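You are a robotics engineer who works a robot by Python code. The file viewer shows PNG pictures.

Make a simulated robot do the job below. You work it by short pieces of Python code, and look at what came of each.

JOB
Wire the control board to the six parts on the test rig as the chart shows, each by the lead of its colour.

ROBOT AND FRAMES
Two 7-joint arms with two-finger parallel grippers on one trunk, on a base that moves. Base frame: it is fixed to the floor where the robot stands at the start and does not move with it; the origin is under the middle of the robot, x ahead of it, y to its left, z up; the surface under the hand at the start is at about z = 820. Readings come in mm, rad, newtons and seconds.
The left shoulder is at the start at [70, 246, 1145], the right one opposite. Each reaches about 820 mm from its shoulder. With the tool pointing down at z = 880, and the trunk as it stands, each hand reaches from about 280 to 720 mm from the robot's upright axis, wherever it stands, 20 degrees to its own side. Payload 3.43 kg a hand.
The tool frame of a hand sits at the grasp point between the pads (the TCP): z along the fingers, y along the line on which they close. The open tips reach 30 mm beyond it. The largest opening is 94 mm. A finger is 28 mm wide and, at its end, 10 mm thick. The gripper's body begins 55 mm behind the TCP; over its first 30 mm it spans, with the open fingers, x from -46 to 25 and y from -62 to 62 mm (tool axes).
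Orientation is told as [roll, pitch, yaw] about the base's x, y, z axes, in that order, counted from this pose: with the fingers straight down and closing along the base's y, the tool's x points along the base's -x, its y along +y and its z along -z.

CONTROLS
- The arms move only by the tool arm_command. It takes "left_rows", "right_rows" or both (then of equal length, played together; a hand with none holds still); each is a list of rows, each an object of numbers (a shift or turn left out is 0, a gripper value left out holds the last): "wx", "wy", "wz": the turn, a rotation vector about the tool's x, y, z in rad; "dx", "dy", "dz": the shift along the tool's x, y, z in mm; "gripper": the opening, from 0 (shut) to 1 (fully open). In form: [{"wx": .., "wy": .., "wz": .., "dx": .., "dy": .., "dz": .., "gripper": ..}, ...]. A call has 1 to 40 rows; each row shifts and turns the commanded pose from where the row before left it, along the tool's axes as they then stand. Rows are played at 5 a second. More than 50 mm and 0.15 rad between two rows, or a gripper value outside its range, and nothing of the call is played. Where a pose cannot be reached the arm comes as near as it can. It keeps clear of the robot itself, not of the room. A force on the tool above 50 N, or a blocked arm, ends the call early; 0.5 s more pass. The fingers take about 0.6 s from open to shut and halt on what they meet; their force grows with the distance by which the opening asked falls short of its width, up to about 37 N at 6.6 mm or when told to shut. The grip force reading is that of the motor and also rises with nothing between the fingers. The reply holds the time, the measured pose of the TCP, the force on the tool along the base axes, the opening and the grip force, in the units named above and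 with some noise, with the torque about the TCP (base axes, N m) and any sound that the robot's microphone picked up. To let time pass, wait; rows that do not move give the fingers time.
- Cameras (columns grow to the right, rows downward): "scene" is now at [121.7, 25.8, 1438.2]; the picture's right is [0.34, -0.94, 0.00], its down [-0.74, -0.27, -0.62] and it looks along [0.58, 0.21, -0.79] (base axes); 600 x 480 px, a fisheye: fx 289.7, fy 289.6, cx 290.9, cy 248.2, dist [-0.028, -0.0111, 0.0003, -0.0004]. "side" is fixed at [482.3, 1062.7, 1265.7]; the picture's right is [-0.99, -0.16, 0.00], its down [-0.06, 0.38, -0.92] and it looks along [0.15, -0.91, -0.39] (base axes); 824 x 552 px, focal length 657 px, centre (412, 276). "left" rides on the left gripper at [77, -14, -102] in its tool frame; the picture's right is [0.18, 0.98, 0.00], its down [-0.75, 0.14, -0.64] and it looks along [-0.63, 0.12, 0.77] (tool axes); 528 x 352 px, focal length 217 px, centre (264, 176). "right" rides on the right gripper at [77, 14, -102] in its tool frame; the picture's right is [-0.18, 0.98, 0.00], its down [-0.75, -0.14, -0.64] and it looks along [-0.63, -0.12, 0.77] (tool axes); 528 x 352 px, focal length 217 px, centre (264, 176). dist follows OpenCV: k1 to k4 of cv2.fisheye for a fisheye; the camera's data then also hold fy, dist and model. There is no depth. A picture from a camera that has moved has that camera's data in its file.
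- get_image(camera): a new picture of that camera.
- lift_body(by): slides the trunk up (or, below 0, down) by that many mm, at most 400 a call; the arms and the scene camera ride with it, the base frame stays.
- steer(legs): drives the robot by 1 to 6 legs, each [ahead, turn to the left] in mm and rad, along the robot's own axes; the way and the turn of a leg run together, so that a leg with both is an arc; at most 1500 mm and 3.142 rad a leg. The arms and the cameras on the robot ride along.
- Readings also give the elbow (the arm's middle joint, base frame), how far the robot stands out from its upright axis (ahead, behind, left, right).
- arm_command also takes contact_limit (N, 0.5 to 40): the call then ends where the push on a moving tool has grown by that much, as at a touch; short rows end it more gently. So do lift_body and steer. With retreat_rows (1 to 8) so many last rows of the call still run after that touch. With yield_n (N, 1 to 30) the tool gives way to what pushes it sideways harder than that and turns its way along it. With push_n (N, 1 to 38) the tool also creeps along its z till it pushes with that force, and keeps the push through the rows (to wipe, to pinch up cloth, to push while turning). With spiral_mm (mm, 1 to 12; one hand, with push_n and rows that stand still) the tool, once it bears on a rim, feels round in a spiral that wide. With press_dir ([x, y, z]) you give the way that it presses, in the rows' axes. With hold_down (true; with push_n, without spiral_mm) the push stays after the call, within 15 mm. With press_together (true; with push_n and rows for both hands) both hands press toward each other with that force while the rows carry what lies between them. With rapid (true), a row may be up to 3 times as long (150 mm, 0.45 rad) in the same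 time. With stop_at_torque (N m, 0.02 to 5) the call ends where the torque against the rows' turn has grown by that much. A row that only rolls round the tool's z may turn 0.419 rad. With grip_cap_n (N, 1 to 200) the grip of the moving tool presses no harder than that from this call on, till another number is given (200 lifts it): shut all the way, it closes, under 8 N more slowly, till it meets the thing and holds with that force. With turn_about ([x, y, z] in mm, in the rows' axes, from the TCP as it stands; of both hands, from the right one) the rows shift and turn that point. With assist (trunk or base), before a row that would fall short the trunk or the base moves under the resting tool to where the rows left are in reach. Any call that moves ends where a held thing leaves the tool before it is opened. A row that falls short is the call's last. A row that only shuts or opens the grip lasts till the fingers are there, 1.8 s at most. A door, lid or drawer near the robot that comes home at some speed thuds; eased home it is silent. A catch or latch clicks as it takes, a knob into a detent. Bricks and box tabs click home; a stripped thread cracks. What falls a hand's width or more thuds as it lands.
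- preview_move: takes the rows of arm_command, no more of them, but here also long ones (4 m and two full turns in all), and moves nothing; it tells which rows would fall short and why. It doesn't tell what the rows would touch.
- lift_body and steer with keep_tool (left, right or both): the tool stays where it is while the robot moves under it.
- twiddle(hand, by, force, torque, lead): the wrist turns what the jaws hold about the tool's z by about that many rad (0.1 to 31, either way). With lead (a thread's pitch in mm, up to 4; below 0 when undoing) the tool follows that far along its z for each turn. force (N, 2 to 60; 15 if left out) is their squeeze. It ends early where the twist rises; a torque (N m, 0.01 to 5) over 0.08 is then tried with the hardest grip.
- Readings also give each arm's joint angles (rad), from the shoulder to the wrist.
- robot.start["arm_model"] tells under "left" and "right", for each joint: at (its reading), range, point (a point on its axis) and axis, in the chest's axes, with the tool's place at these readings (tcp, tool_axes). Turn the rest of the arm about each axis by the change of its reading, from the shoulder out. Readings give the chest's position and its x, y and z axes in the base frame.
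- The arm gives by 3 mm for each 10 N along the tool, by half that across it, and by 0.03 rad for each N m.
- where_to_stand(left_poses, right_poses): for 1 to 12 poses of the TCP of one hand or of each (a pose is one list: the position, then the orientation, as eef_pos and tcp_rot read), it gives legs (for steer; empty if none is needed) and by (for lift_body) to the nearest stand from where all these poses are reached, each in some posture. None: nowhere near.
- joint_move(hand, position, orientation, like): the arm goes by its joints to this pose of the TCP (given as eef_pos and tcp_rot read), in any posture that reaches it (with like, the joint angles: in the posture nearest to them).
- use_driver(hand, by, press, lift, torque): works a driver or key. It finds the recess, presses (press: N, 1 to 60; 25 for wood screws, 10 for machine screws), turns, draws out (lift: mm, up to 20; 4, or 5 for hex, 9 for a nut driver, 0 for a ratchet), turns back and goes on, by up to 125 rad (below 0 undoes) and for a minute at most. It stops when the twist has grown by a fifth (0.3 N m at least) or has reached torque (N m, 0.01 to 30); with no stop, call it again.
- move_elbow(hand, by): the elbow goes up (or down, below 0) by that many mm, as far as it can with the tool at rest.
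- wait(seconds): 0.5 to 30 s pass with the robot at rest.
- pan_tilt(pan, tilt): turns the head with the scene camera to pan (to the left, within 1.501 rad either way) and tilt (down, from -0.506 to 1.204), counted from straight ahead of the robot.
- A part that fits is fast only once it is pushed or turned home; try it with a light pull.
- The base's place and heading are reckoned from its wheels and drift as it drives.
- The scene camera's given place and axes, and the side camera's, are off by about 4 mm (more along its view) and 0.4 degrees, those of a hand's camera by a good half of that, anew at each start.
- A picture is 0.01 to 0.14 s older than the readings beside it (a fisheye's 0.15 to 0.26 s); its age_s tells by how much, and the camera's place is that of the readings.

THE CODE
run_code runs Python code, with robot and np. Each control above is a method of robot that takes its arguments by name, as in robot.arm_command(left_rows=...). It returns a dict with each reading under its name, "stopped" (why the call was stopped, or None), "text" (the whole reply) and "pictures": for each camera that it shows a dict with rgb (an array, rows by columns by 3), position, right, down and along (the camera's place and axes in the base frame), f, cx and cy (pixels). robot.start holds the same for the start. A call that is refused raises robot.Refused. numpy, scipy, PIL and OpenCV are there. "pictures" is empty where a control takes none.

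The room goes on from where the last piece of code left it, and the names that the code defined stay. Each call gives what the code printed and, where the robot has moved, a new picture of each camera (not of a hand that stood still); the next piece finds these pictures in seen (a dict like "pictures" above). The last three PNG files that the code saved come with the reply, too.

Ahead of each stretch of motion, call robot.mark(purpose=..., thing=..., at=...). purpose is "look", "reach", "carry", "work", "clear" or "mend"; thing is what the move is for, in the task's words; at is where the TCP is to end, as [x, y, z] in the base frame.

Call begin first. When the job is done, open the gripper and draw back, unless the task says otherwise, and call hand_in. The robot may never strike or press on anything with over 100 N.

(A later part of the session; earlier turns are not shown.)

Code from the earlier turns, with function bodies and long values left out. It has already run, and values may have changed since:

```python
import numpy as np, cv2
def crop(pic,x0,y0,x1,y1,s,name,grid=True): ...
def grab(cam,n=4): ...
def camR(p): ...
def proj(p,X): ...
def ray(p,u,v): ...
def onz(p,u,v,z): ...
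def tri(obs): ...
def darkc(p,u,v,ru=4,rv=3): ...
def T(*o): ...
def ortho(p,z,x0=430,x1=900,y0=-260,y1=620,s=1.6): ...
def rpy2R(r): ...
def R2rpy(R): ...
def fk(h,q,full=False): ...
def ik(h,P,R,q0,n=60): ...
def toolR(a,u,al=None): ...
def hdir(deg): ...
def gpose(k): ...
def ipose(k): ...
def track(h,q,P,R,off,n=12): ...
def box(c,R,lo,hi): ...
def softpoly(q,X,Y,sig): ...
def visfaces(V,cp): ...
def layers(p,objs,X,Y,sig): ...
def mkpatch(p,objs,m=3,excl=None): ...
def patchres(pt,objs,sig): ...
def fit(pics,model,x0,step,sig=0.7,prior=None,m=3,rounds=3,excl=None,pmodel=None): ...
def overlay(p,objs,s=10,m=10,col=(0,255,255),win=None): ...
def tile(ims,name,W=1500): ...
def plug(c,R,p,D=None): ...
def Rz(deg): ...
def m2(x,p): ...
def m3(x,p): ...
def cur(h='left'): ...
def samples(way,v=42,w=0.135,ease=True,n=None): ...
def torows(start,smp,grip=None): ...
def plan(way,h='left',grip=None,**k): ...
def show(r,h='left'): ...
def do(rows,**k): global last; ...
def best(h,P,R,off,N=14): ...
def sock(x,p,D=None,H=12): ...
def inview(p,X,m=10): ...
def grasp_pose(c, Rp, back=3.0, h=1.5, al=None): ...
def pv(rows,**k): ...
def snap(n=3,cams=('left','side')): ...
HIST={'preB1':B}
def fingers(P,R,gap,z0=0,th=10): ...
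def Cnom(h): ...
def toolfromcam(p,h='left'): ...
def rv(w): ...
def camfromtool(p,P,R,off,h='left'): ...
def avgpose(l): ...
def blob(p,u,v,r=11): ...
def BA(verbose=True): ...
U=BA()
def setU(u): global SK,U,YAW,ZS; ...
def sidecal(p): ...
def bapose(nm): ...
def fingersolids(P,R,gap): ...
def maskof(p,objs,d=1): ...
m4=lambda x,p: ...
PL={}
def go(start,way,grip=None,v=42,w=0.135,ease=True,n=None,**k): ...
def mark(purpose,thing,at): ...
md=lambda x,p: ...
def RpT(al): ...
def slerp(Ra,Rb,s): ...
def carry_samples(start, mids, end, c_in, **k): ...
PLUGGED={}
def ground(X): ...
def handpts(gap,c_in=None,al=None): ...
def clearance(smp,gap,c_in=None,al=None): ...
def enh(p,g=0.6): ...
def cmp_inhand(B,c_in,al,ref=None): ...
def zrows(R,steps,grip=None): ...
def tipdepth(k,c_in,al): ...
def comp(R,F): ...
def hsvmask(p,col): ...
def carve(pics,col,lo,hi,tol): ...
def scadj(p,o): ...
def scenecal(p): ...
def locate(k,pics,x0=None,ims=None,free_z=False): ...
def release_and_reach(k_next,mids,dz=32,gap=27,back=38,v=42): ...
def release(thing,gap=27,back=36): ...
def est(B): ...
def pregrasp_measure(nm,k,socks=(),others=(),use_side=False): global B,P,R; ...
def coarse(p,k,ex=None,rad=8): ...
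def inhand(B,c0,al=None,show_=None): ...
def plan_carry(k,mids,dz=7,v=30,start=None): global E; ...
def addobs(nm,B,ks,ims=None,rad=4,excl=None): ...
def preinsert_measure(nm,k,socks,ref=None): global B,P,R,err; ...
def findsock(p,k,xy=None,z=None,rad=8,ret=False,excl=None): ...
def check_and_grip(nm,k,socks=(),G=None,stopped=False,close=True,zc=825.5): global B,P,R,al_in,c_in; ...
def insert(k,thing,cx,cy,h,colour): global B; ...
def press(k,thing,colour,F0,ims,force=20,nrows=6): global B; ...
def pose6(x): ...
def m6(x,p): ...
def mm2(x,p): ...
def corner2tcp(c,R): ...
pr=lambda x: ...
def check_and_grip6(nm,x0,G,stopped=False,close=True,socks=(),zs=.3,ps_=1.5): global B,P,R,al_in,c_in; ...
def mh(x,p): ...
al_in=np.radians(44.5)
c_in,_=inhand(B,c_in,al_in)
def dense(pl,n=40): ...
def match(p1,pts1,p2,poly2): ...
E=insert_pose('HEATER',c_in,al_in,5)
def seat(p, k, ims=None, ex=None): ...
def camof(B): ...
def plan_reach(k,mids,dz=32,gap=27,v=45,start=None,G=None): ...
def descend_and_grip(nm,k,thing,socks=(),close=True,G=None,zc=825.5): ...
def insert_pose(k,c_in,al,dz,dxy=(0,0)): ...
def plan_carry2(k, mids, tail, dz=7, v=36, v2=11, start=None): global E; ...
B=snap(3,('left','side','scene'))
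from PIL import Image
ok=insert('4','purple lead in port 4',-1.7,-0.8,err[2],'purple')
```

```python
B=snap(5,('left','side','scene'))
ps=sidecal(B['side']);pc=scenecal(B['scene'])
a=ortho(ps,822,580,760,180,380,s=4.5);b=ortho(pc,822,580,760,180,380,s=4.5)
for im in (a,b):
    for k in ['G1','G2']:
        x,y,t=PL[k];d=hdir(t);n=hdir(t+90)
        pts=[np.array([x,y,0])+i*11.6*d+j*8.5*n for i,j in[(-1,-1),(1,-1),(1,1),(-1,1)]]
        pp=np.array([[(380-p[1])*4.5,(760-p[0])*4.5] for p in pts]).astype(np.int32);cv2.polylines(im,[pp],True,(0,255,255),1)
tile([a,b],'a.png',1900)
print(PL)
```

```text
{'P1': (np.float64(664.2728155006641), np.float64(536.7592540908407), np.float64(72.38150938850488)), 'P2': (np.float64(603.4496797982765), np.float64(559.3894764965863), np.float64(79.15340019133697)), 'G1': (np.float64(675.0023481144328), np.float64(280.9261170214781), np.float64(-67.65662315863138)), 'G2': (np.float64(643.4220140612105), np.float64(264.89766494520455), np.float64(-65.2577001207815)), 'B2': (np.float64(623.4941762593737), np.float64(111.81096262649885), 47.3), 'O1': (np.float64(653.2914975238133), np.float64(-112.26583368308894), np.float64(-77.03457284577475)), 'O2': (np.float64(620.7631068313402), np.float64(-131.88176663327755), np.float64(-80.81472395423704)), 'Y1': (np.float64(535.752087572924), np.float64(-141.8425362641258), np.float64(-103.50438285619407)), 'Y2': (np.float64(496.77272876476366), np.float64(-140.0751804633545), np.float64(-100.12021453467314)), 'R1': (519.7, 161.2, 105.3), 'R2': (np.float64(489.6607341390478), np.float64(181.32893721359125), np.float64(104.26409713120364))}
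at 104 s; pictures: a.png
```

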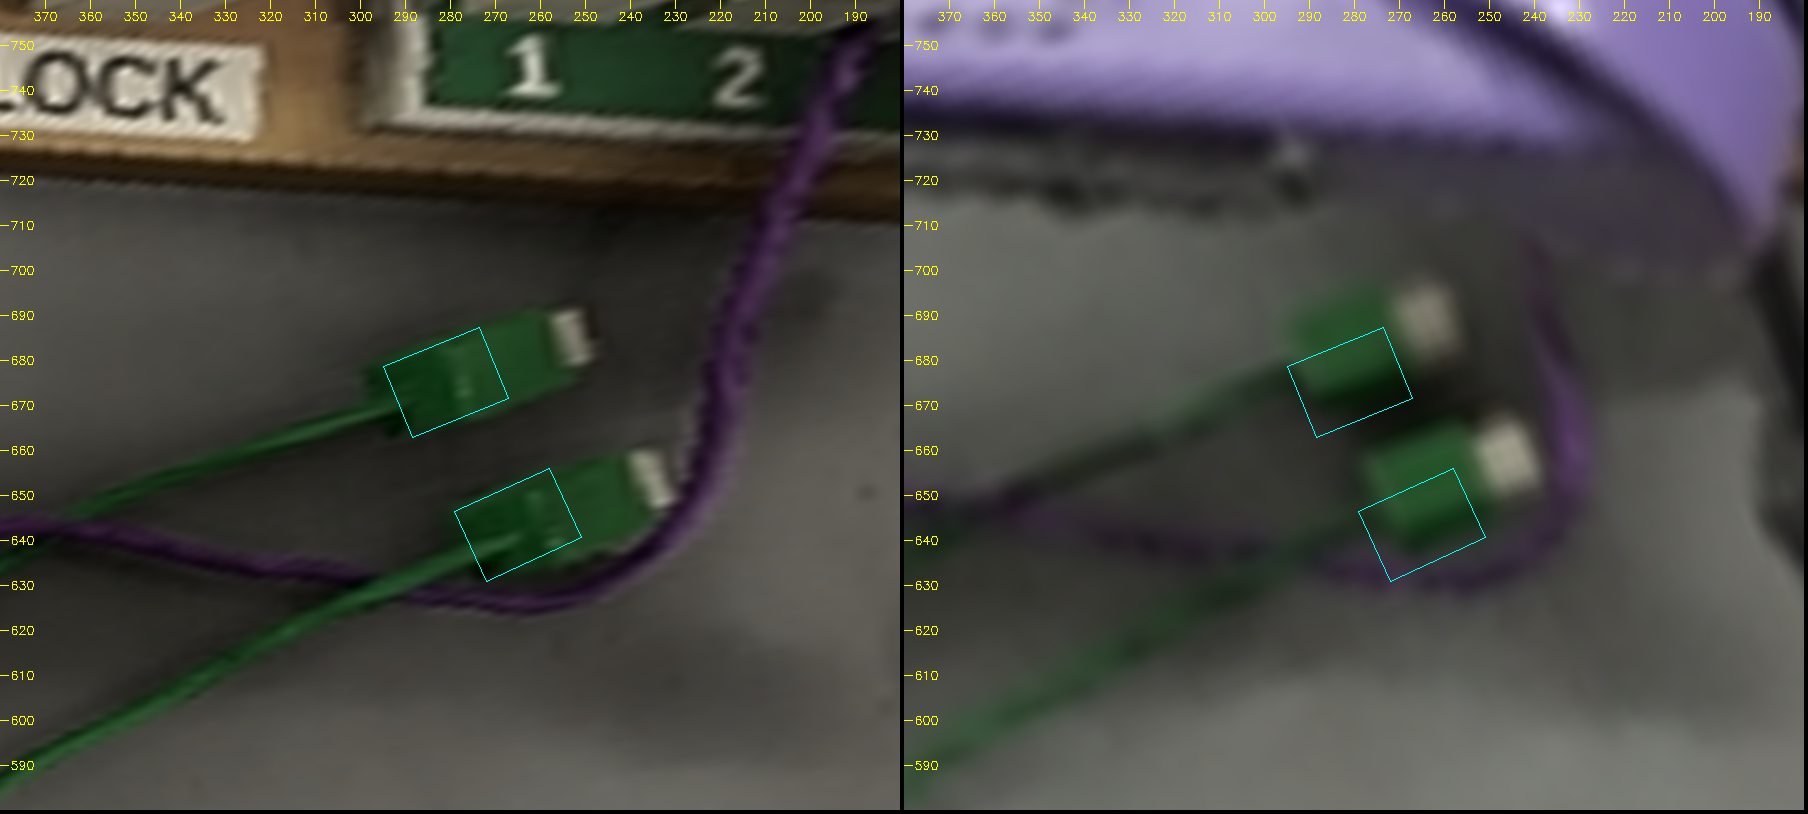

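```python
P,R=cur();S=(P-R[:,2]*36+[0,0,4],R)
HG=4.5;BG=2.2
G=grasp_pose([*PL['G2'][:2],825.5],Rz(PL['G2'][2]),back=BG,h=HG);print(G[0],R2rpy(G[1]))
rows,pre=plan_reach('G2',[((685,175,950),0.12),((650,240,945),0.6)],dz=30,G=G,start=S)
rr=torows((P,R),samples([(P,R),S],v=22))+rows
print(len(rows),pv(rr))
```

```text
[636.65 279.59 854.51] [-0.    0.87  2.  ]
  fing [52, 74, 89, 88, 87, 86, 85, 85, 86, 84, 82, 80, 78, 73, 66, 58, 50, 40, 33, 30]
  body [126, 140, 149, 148, 147, 146, 146, 146, 146, 140, 135, 129, 123, 114, 105, 94, 83, 72, 64, 60]
  cam [106, 127, 146, 155, 164, 173, 183, 192, 201, 206, 210, 213, 215, 212, 208, 200, 191, 180, 171, 166]
20 every row is in reach
at 104 s; pictures: scene, side
```

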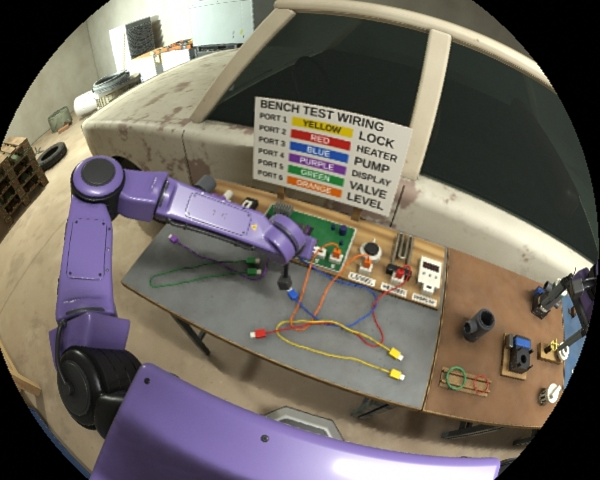

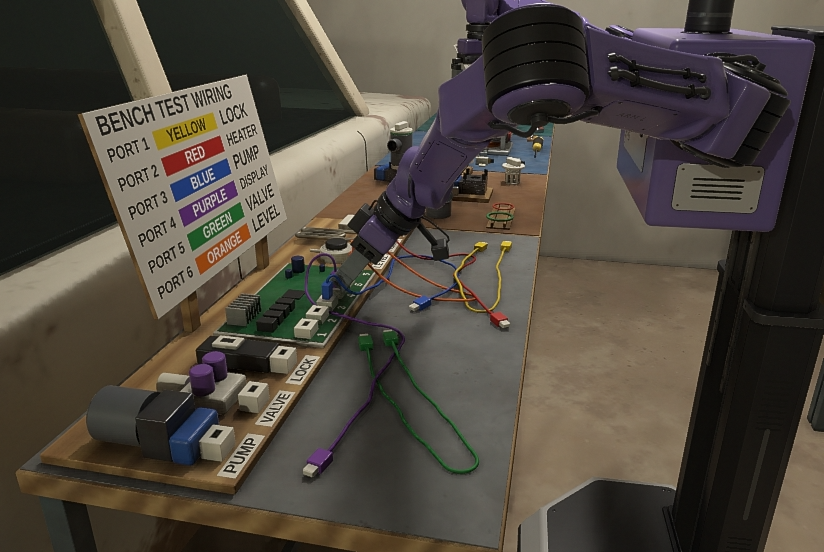

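```python
r=release('purple lead in port 4')
B=snap();HIST['rel4']=B
p=camfromtool(B['left'],*est(B),U['L']);ims=[]
seat(p,'4',ims)
ims.append(cv2.resize(enh(p)['rgb'][20:190,120:400],None,fx=4,fy=4,interpolation=cv2.INTER_CUBIC))
ims.append(cv2.resize(B['side']['rgb'][220:360,290:430],None,fx=6,fy=6,interpolation=cv2.INTER_CUBIC))
tile(ims,'a.png',1700)
```

```text
t 105.5 stop None pos [703.8, 162.5, 917.8] rot [-0.002, -0.66, -0.046] F [-0.4, 0.2, 0.0] T [0.02, 0.03, -0.01] gap 26.9 0.1 q [2.039, 0.761, 0.833, 2.121, -1.958, -1.084, 1.894]
  | ["left joints allow a turn about the tool's z of: [6.109, -1.222]"]
 seat 4 gap 0.08 off [-2.06  0.18  1.12] 11.6
at 106 s; pictures: scene, left, side, a.png
```

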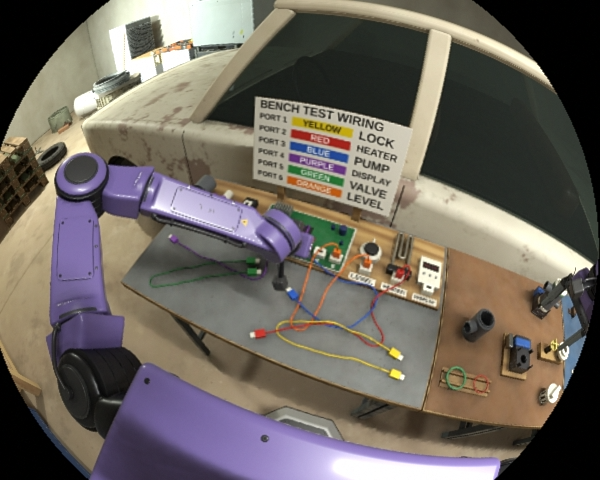

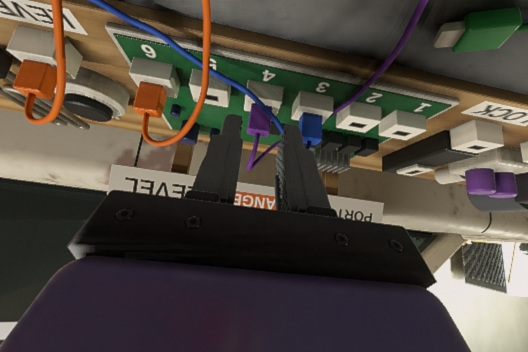

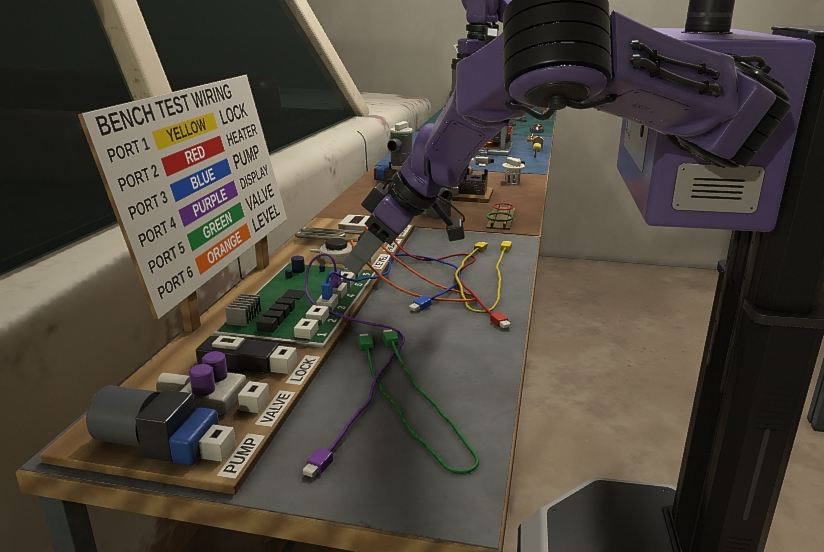

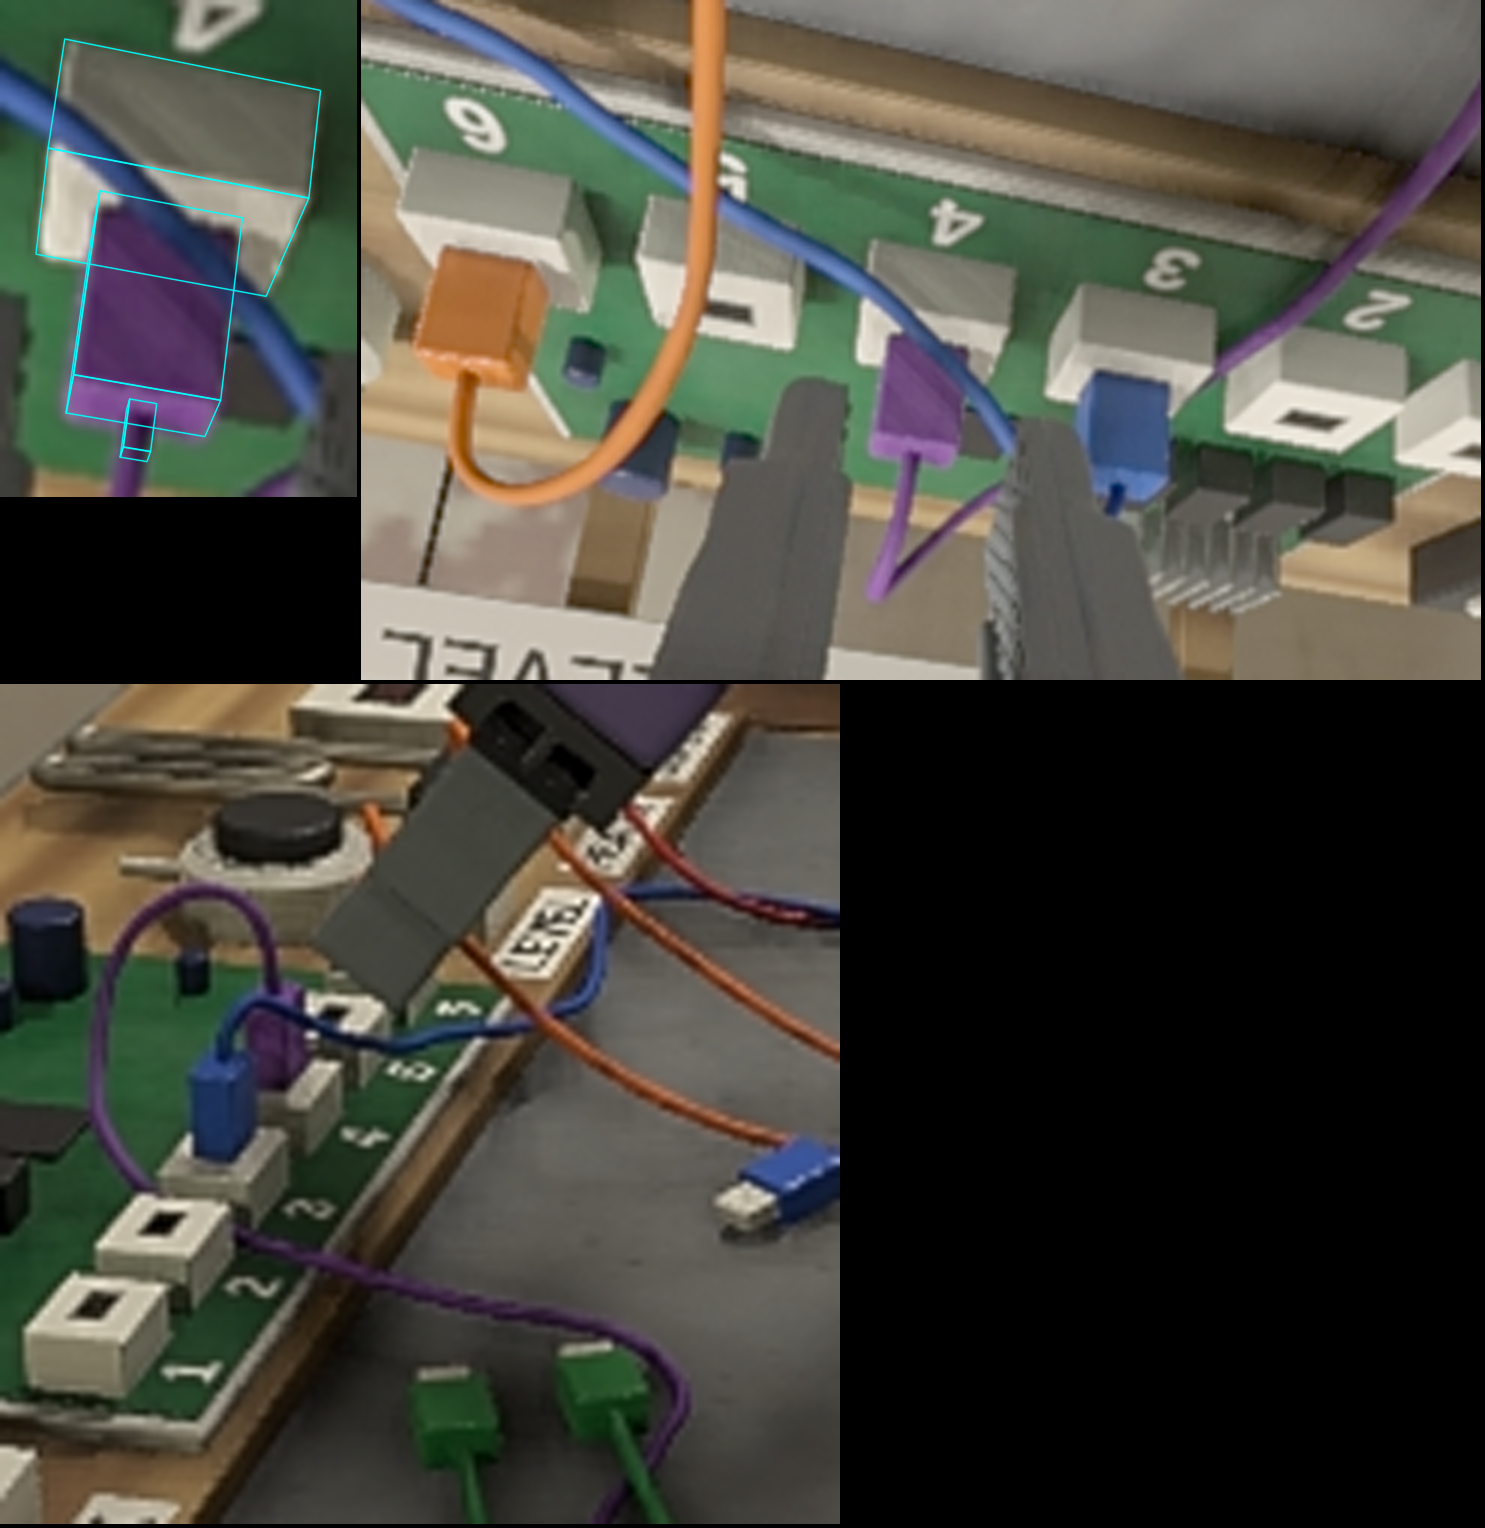

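```python
P,R=est(B);p=camfromtool(B['left'],P,R,U['L']);ps=sidecal(B['side'])
L=lambda X,Y:(120+(X-361)/4-.5,20+Y/4-.5)
Sd=lambda X,Y:(290+X/6,220+(Y-684)/6)
blue_s=[Sd(*a) for a in [(225,1050),(235,1015),(260,1002),(290,1010),(340,1035),(400,1046),(470,1035),(530,1025),(585,1003),(600,960),(603,915)]]
o=match(p,[L(*a) for a in [(1000,432),(950,365),(890,300),(820,255),(740,215),(660,165),(560,80),(480,35)]],ps,blue_s)
# the orange arc, from the scene camera and the hand camera
pc=scenecal(grab('scene',5));crop(pc,300,230,360,300,12,'a.png')
```

```text
(279.25, 127.5) [735.65 175.42 877.36] tool [-0.1  15.   50.74] res 0.0
(266.75, 110.75) [729.59 163.92 868.4 ] tool [ 9.76  3.24 54.46] res 0.0
(251.75, 94.5) [663.91 153.59 898.87] tool [ 42.54 -10.26  -9.5 ] res 0.0
(234.25, 83.25) [722.25 137.77 854.94] tool [ 22.84 -23.2   61.4 ] res 0.0
(214.25, 73.25) [723.42 122.2  848.69] tool [ 25.18 -38.69  67.53] res 0.0
(194.25, 60.75) [719.8  107.67 843.98] tool [ 30.4  -53.36  69.49] res 0.0
(169.25, 39.5) [706.07  94.19 842.12] tool [ 41.89 -67.48  62.97] res 0.0
(149.25, 28.25) [705.33  80.68 837.08] tool [ 45.07 -81.    66.91] res 0.1
at 106 s; pictures: a.png
```

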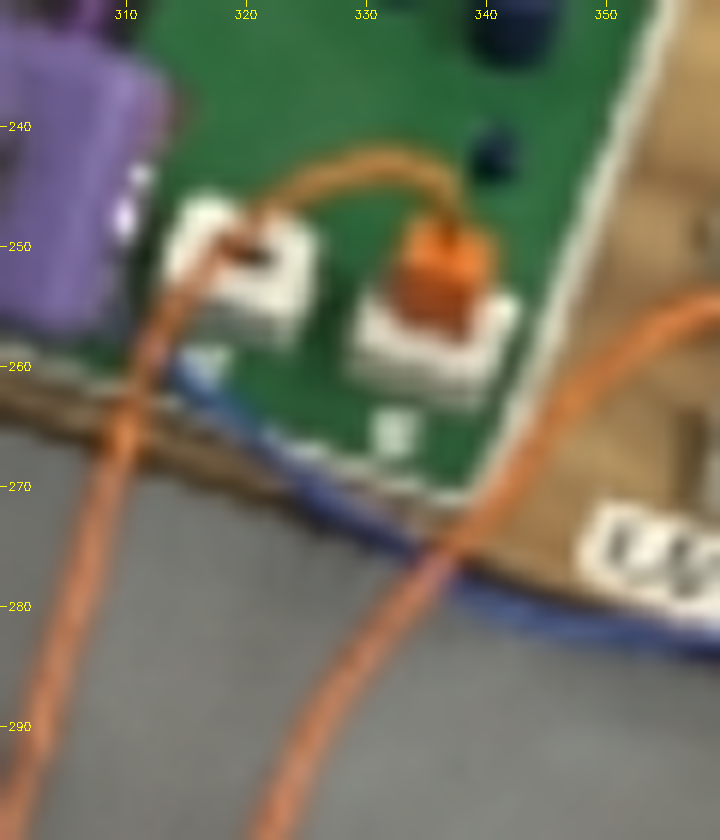

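```python
or_c=[(300+X/12,230+Y/12) for X,Y in [(452,225),(445,185),(420,168),(380,163),(330,175),(280,200),(230,245),(185,300),(150,360),(125,430),(105,500),(80,600),(50,700),(10,830)]]
o=match(p,[L(*a) for a in [(463,440),(490,490),(530,497),(590,465),(640,405),(680,330),(700,250),(706,150),(708,20)]],pc,or_c)
HG=4.2;BG=2.4
G=grasp_pose([*PL['G2'][:2],825.5],Rz(PL['G2'][2]),back=BG,h=HG)
rows,pre=plan_reach('G2',[((685,178,945),0.14),((650,245,935),0.62)],dz=30,G=G)
t=pv(rows);print(len(rows),t)
if 'every row' in t:
    mark('reach','green lead, plug for port 5',pre[0]);r=do(rows)
    p=pregrasp_measure('preG2','G2',socks=(),others=('G1',),use_side=False)
```

```text
(145.0, 129.5) [750.    71.07 889.42] tool [-22.62 -88.58  53.19] res 0.0
(151.75, 142.0) [748.06  79.27 899.46] tool [-26.95 -80.49  43.82] res 0.0
(161.75, 143.75) [742.02  89.46 901.61] tool [-23.12 -70.61  38.11] res 0.0
(176.75, 135.75) [733.16 102.11 896.85] tool [-12.75 -58.39  36.06] res 0.0
(189.25, 120.75) [761.21  99.62 871.5 ] tool [-19.45 -59.48  73.34] res 0.0
(199.25, 102.0) [806.2   91.85 827.6 ] tool [-28.34 -65.03 135.8 ] res 0.0
(204.25, 82.0) [842.42  82.58 777.82] tool [-26.76 -72.46 197.59] res 0.0
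(205.75, 57.0) [699.28 121.25 856.03] tool [ 39.7  -40.8   46.99] res 0.2
(206.25, 24.5) [687.03 121.58 844.87] tool [ 56.22 -41.03  48.3 ] res 0.2
  fing [52, 67, 82, 83, 81, 80, 80, 79, 79, 76, 73, 71, 68, 64, 59, 52, 45, 38, 32, 30]
  body [125, 135, 143, 143, 142, 141, 140, 140, 139, 133, 126, 120, 114, 106, 98, 89, 79, 70, 63, 60]
  cam [106, 122, 140, 150, 159, 168, 177, 186, 194, 198, 201, 204, 205, 204, 200, 195, 187, 178, 170, 166]
20 every row is in reach
t 110.1 stop None pos [637.6, 280.1, 882.9] rot [0.002, 0.876, 2.001] F [0.2, -0.9, 0.1] T [0.02, 0.01, 0.0] gap 26.9 0.0 q [1.997, 1.48, 0.712, 1.974, -0.597, -0.705, 2.042]
  | ["left joints allow a turn about the tool's z of: [5.061, -2.094]"]
G2 [644.19 263.31 -67.92] was [643.42 264.9  -65.26] 9.6
G1 [684.11 276.42 -64.7 ] was [675.   280.93 -67.66] 2.2
at 110 s; pictures: scene, left, side, a.png
```

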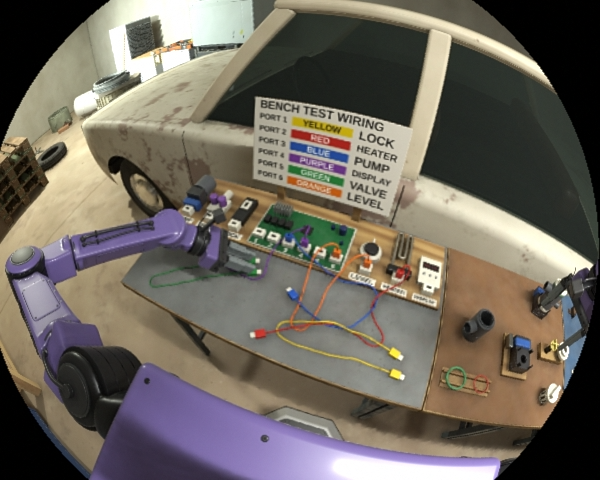

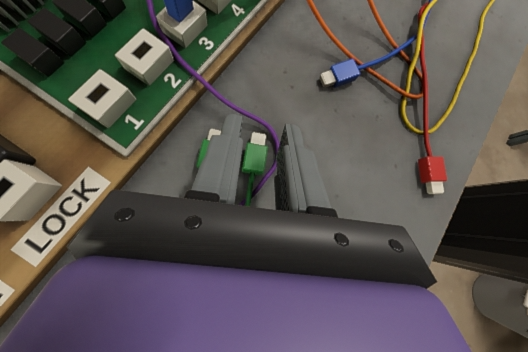

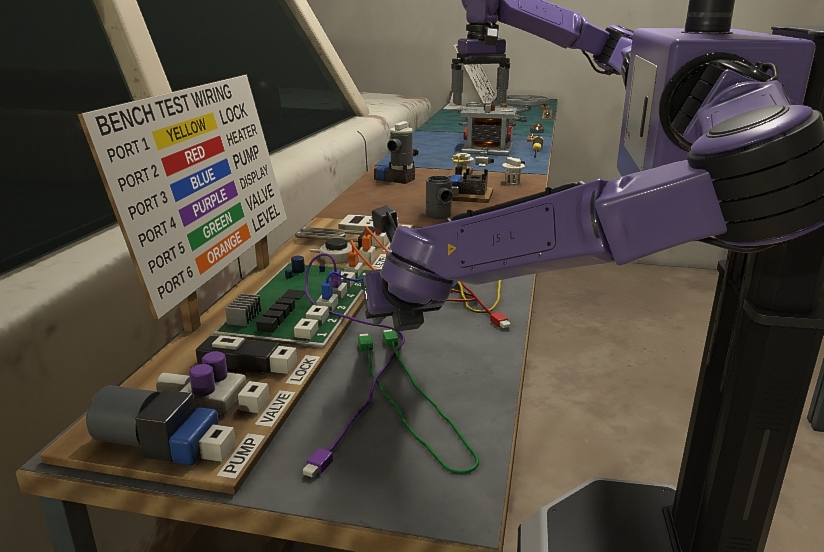

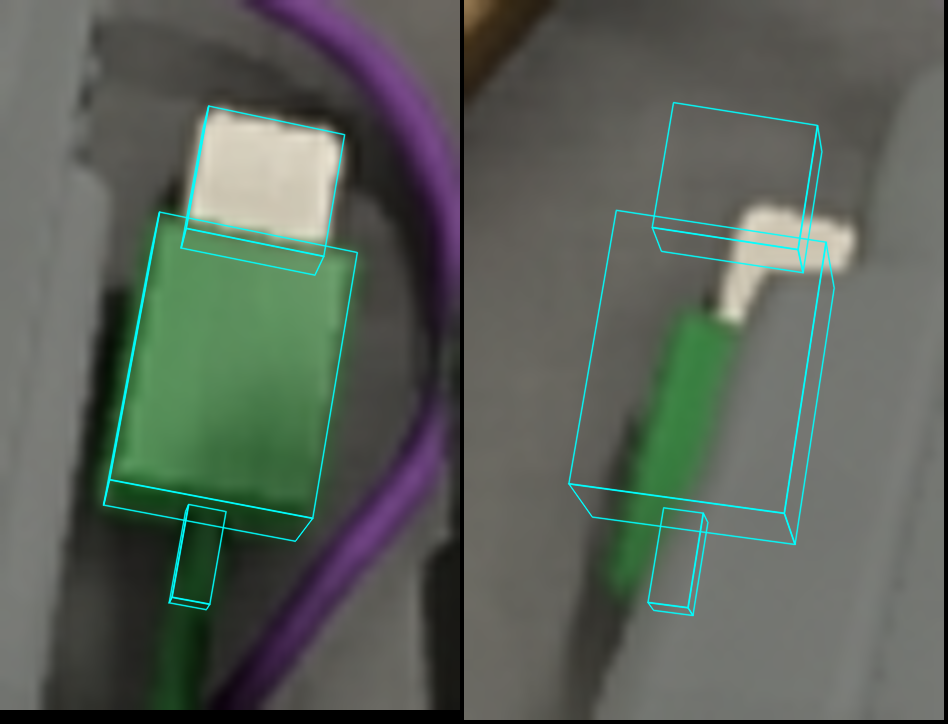

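```python
PL['G1']=(675.0,280.9,-67.7)
p=pregrasp_measure('preG2b','G2',socks=('1','2'))
print(P,cur()[0])
c=np.array([*PL['G2'][:2],825.5]);a=hdir(PL['G2'][2]);n=hdir(PL['G2'][2]+90)
crop(enh(p),225,100,305,210,10,'b.png')
for uv in [(262,122),(273,138),(277,155),(275,168),(268,177),(259,187)]:
    X=onz(p,uv[0]+.5,uv[1]+.5,821.8);print(uv,X,'along',round((X-c)@a,1),'lat',round((X-c)@n,1))
```

```text
obs 1 [0.22 0.23] 7.9
 obs 2 [ 0.25 -0.08] 8.1
 hp [ 0.17 -0.15 -0.4   0.23  0.44 -0.2 ] L [-1.59  3.22  0.53] ZS 853.5502289143758
G2 [644.3  263.32 -67.94] was [644.19 263.31 -67.92] 9.5
[637.6  279.79 882.05] [637.6 280.1 882.9]
(262, 122) [656.63 229.66 821.8 ] along 35.8 lat -1.2
(273, 138) [640.49 236.92 821.8 ] along 23.0 lat -13.4
(277, 155) [629.37 248.42 821.8 ] along 8.2 lat -19.4
(275, 168) [624.82 259.52 821.8 ] along -3.8 lat -19.5
(268, 177) [625.91 269.74 821.8 ] along -12.8 lat -14.6
(259, 187) [627.97 281.37 821.8 ] along -22.9 lat -8.4
at 110 s; pictures: a.png, b.png
```

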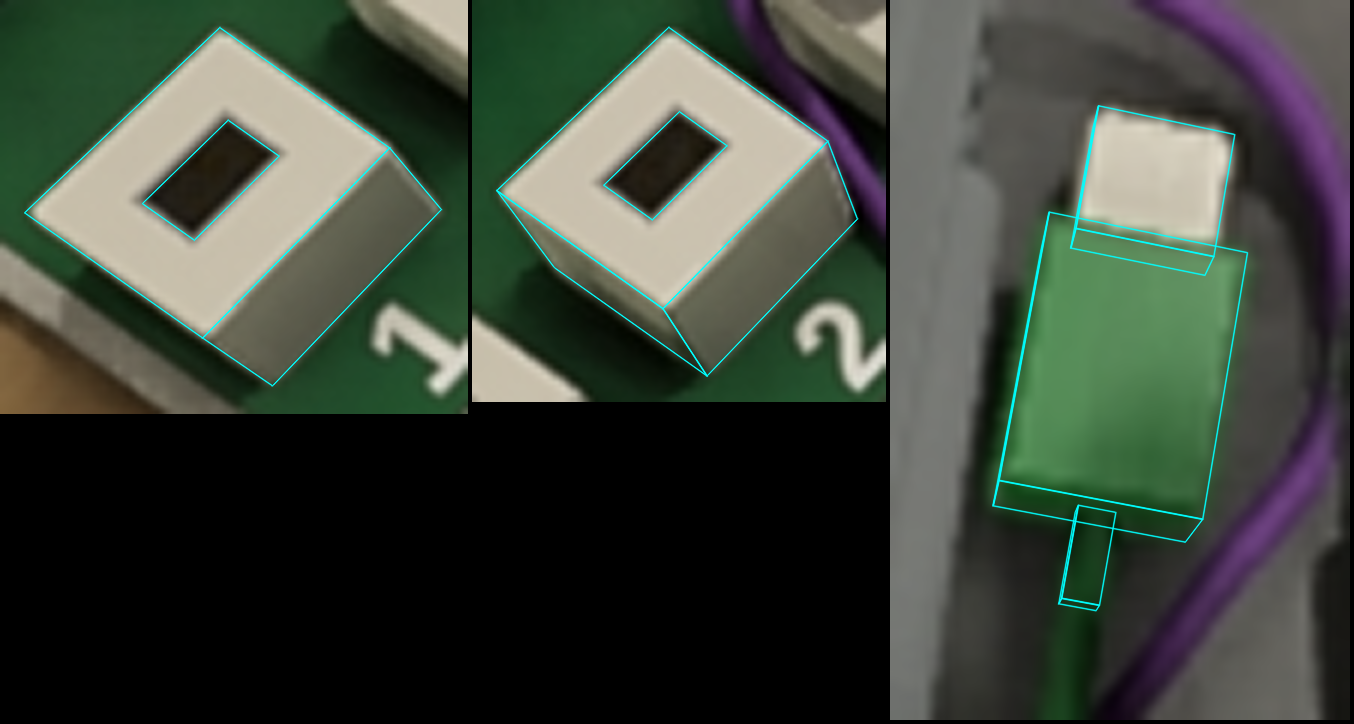

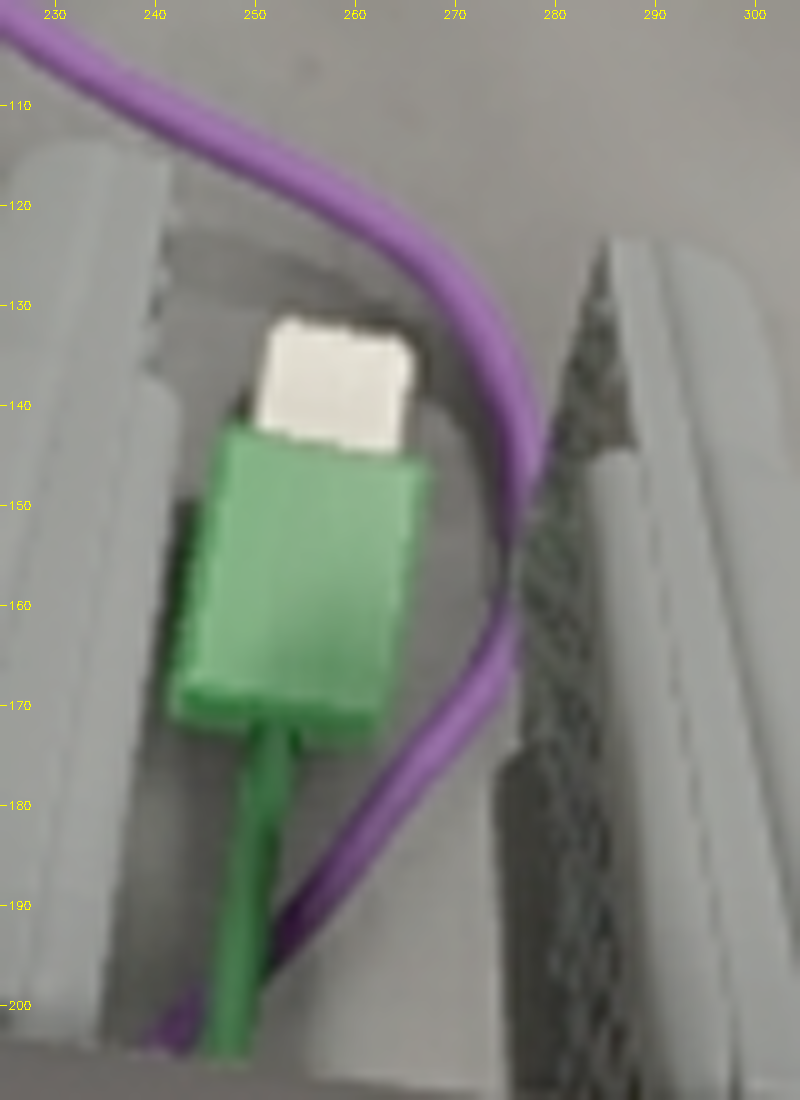

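```python
G=grasp_pose([*PL['G2'][:2],825.5],Rz(PL['G2'][2]),back=BG,h=HG)
descend_and_grip('G2','G2','green lead, plug for port 5',socks=('1','2'),G=G)
```

```text
t 111.8 stop None pos [637.9, 278.5, 854.7] rot [0.002, 0.878, 1.955] F [0.5, -0.5, 0.0] T [-0.01, 0.01, 0.0] gap 26.9 0.0 q [1.904, 1.4, 0.716, 1.906, -0.454, -0.672, 1.845]
  | ["left joints allow a turn about the tool's z of: [4.887, -2.269]"]
 aim [638.15 278.51 854.21] [0.   0.87 1.96]
 obs 1 [-0.83 -0.27] 8.2
 skip 2
 P [638.42 278.3  854.56] plug [644.84 263.55 -69.01] z by size 820.7 in tool [-12.1   -0.44  30.93] corner z 824.63 back 1.92
t 112.3 stop None pos [638.1, 278.6, 854.6] rot [0.002, 0.878, 1.955] F [0.5, -0.8, 0.7] T [0.03, -0.01, -0.04] gap 17.0 36.9 q [1.902, 1.4, 0.716, 1.904, -0.452, -0.672, 1.843]
  | ["left joints allow a turn about the tool's z of: [4.887, -2.269]"]
 inhand d [0.62] 14.6 c [-11.7    0.    31.41]
at 112 s; pictures: scene, left, side, a.png
```

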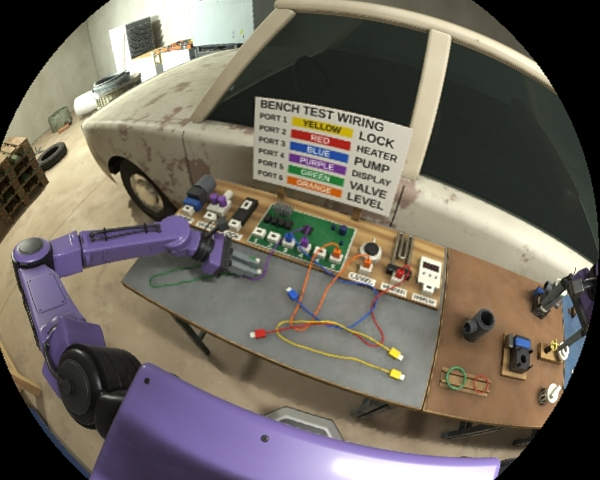

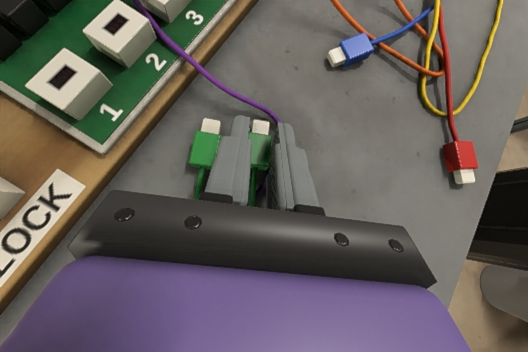

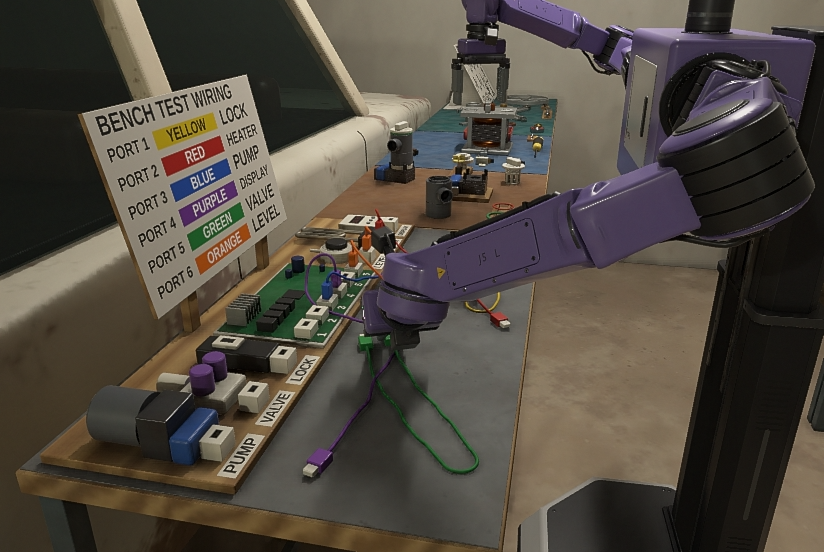

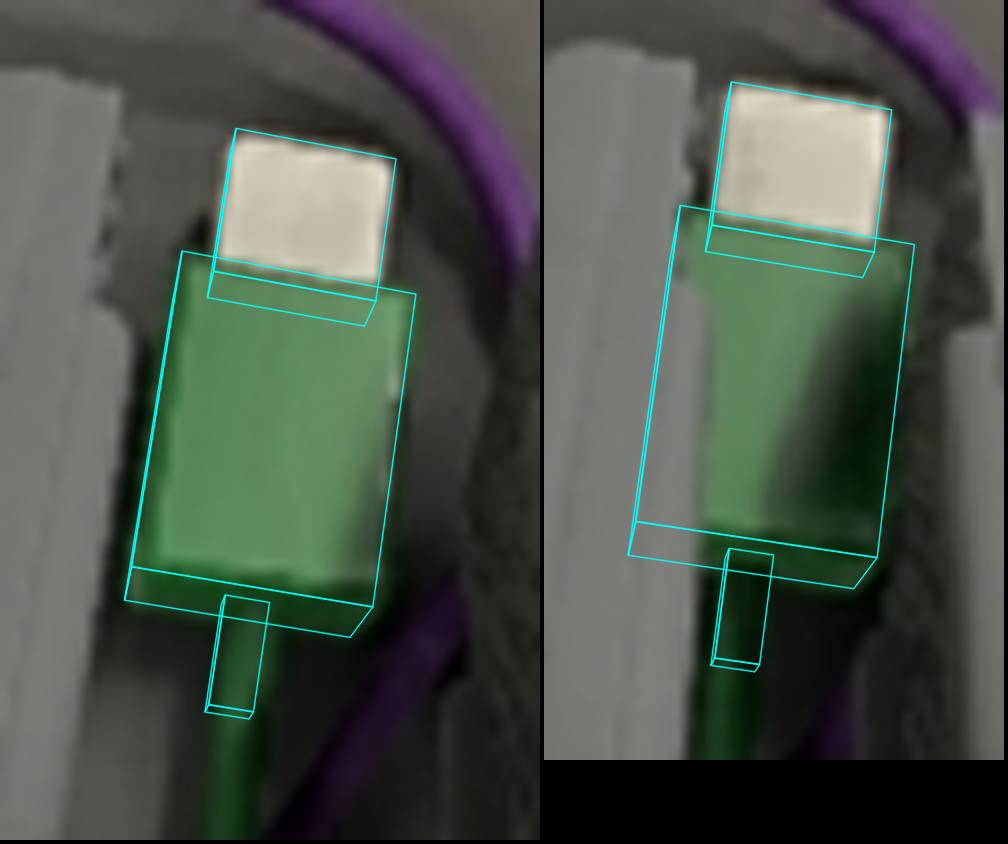

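```python
P,R=bapose('gG2');p=camfromtool(B['left'],P,R,U['L']);ims=[]
ex=maskof(p,fingersolids(P,R,B['gap']),1)
x,sd,e=fit([p],m3,PL['G1'],[1,1,3],0.6,excl=[ex]);print('G1',x,e);ims.append(overlay(p,m3(x,p),7,8));PL['G1']=tuple(x)
p0=camfromtool(HIST['preG2b']['left'],*bapose('preG2b'),U['L']);pc=scenecal(grab('scene',5))
PL['B2']=(618,138,52);PL['R2']=(495,180,110)
for k in ['B2','R2']:
    x=coarse(p,k,None,10);x,sd,e=fit([p,p0],m6,list(x)+[825.5,0,0],[1,1,3,1,3,3],0.6,prior=lambda x:np.r_[(x[3]-825.5)/2,x[4]/10,x[5]/10]);print(k,x,e);ims+=[overlay(q,m6(x,q),7,8) for q in (p,p0)];PL[k]=tuple(x[:3])
tile(ims,'a.png')
rows=plan_carry2('5',[((662,232,890),0.2),((712,165,930),0.7)],[np.array([14,4,42.]),np.array([12.5,3,23.]),np.array([4.5,1,9.])],dz=8)
```

```text
G1 [675.86 281.38 -69.36] 5.502455211235557
B2 [617.18 143.71  52.88 827.45   5.75   0.61] 10.472857996160622
R2 [495.87 177.75 122.07 825.24  -1.15   1.21] 8.187567657867287
  fing [11, 27, 44, 56, 63, 70, 76, 81, 87, 91, 95, 95, 93, 89, 83, 78, 73, 65, 58, 57, 48, 39, 31, 27, 23, 23]
  body [41, 58, 77, 91, 101, 111, 120, 129, 138, 146, 154, 154, 154, 152, 151, 150, 149, 148, 148, 147, 138, 129, 121, 114, 108, 105]
  cam [148, 166, 184, 197, 204, 208, 211, 213, 213, 211, 208, 200, 190, 179, 168, 157, 146, 135, 127, 124, 115, 106, 98, 91, 84, 82]
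  plug [6, 22, 38, 49, 56, 61, 66, 70, 73, 76, 79, 80, 71, 65, 65, 63, 50, 50, 37, 37, 28, 19, 11, 16, 10, 7]
26 every row is in reach [719.45 116.96 901.87] [748.02 115.43 884.42]
at 112 s; pictures: scene, side, a.png
```

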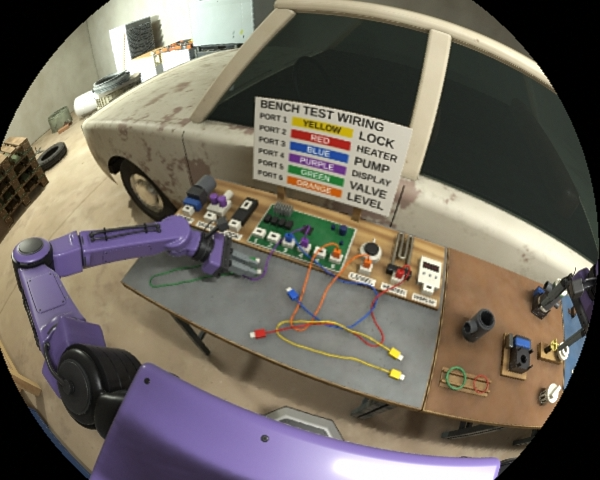

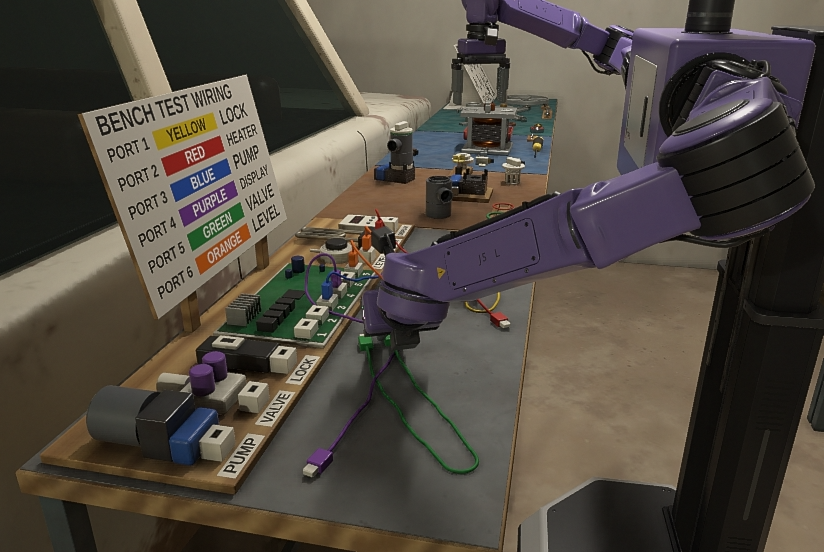

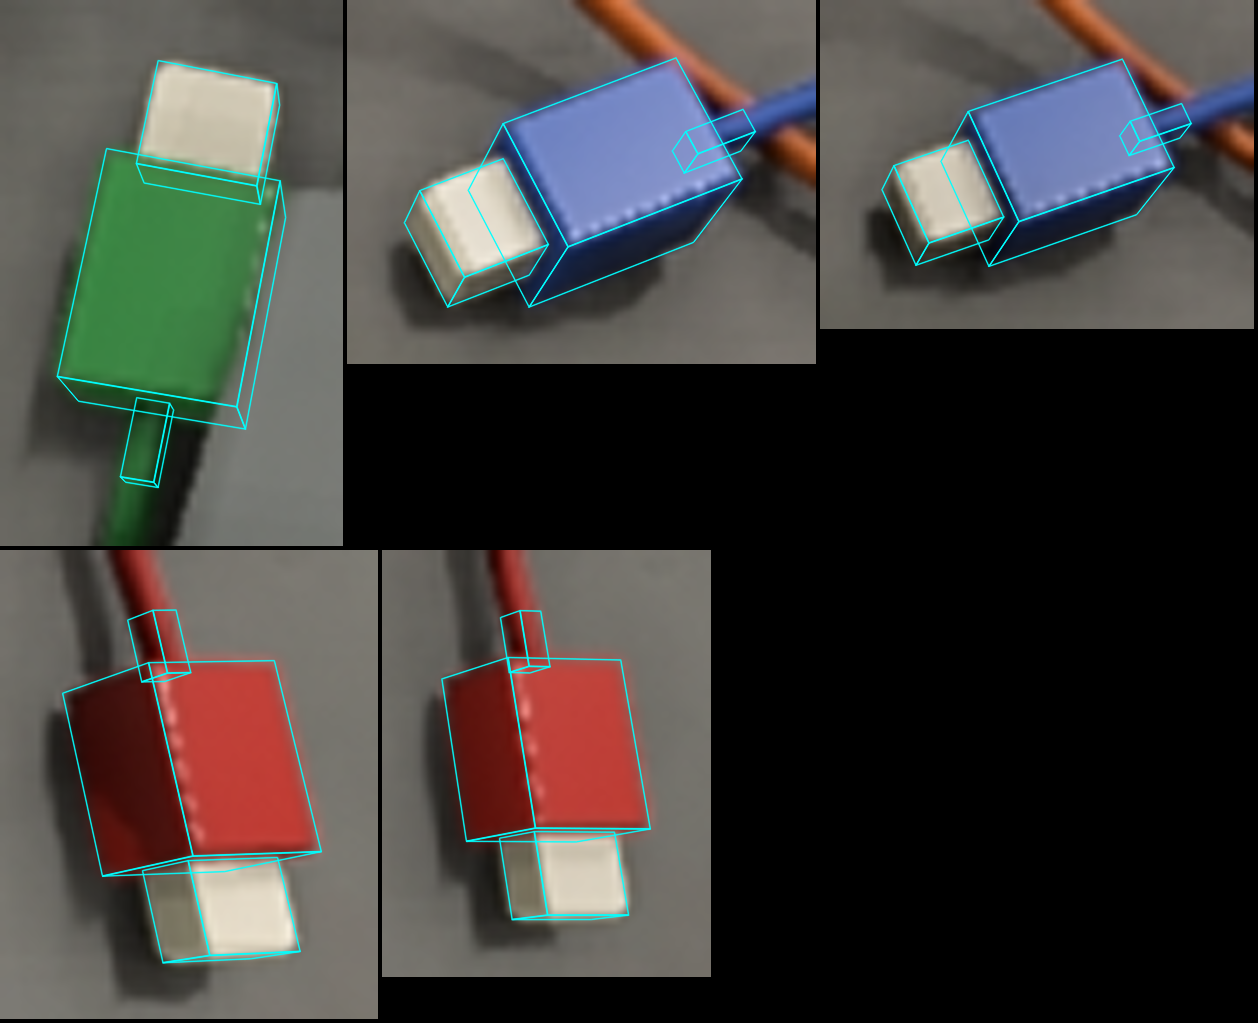

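```python
B2x6=np.array([617.18,143.71,52.88,827.45,5.75,0.61])
mark('carry','green lead to port 5',E[0]);r=do(rows)
preinsert_measure('pre5','5',('5','1','2'))
```

```text
t 118.0 stop None pos [719.3, 116.7, 902.3] rot [0.004, -0.669, -0.052] F [0.8, 0.4, 0.7] T [0.02, -0.03, 0.0] gap 17.0 37.2 q [2.023, 0.529, 0.805, 2.002, -1.957, -1.035, 2.018]
  | ["left joints allow a turn about the tool's z of: [4.189, -1.047]"]
 obs 5 [ 0.96 -0.08] 13.7
 obs 1 [0.38 0.75] 16.7
 obs 2 [0.45 0.04] 10.7
 hp [-0.28  0.04 -0.26  1.18  0.17 -0.37] L [-1.53  3.21  0.46] ZS 853.61
 tip-hole [-0.22 -0.15  7.77] tilt deg [-1.4   0.25] yaw err 0.17941337370984822
at 118 s; pictures: scene, left, side, a.png
```

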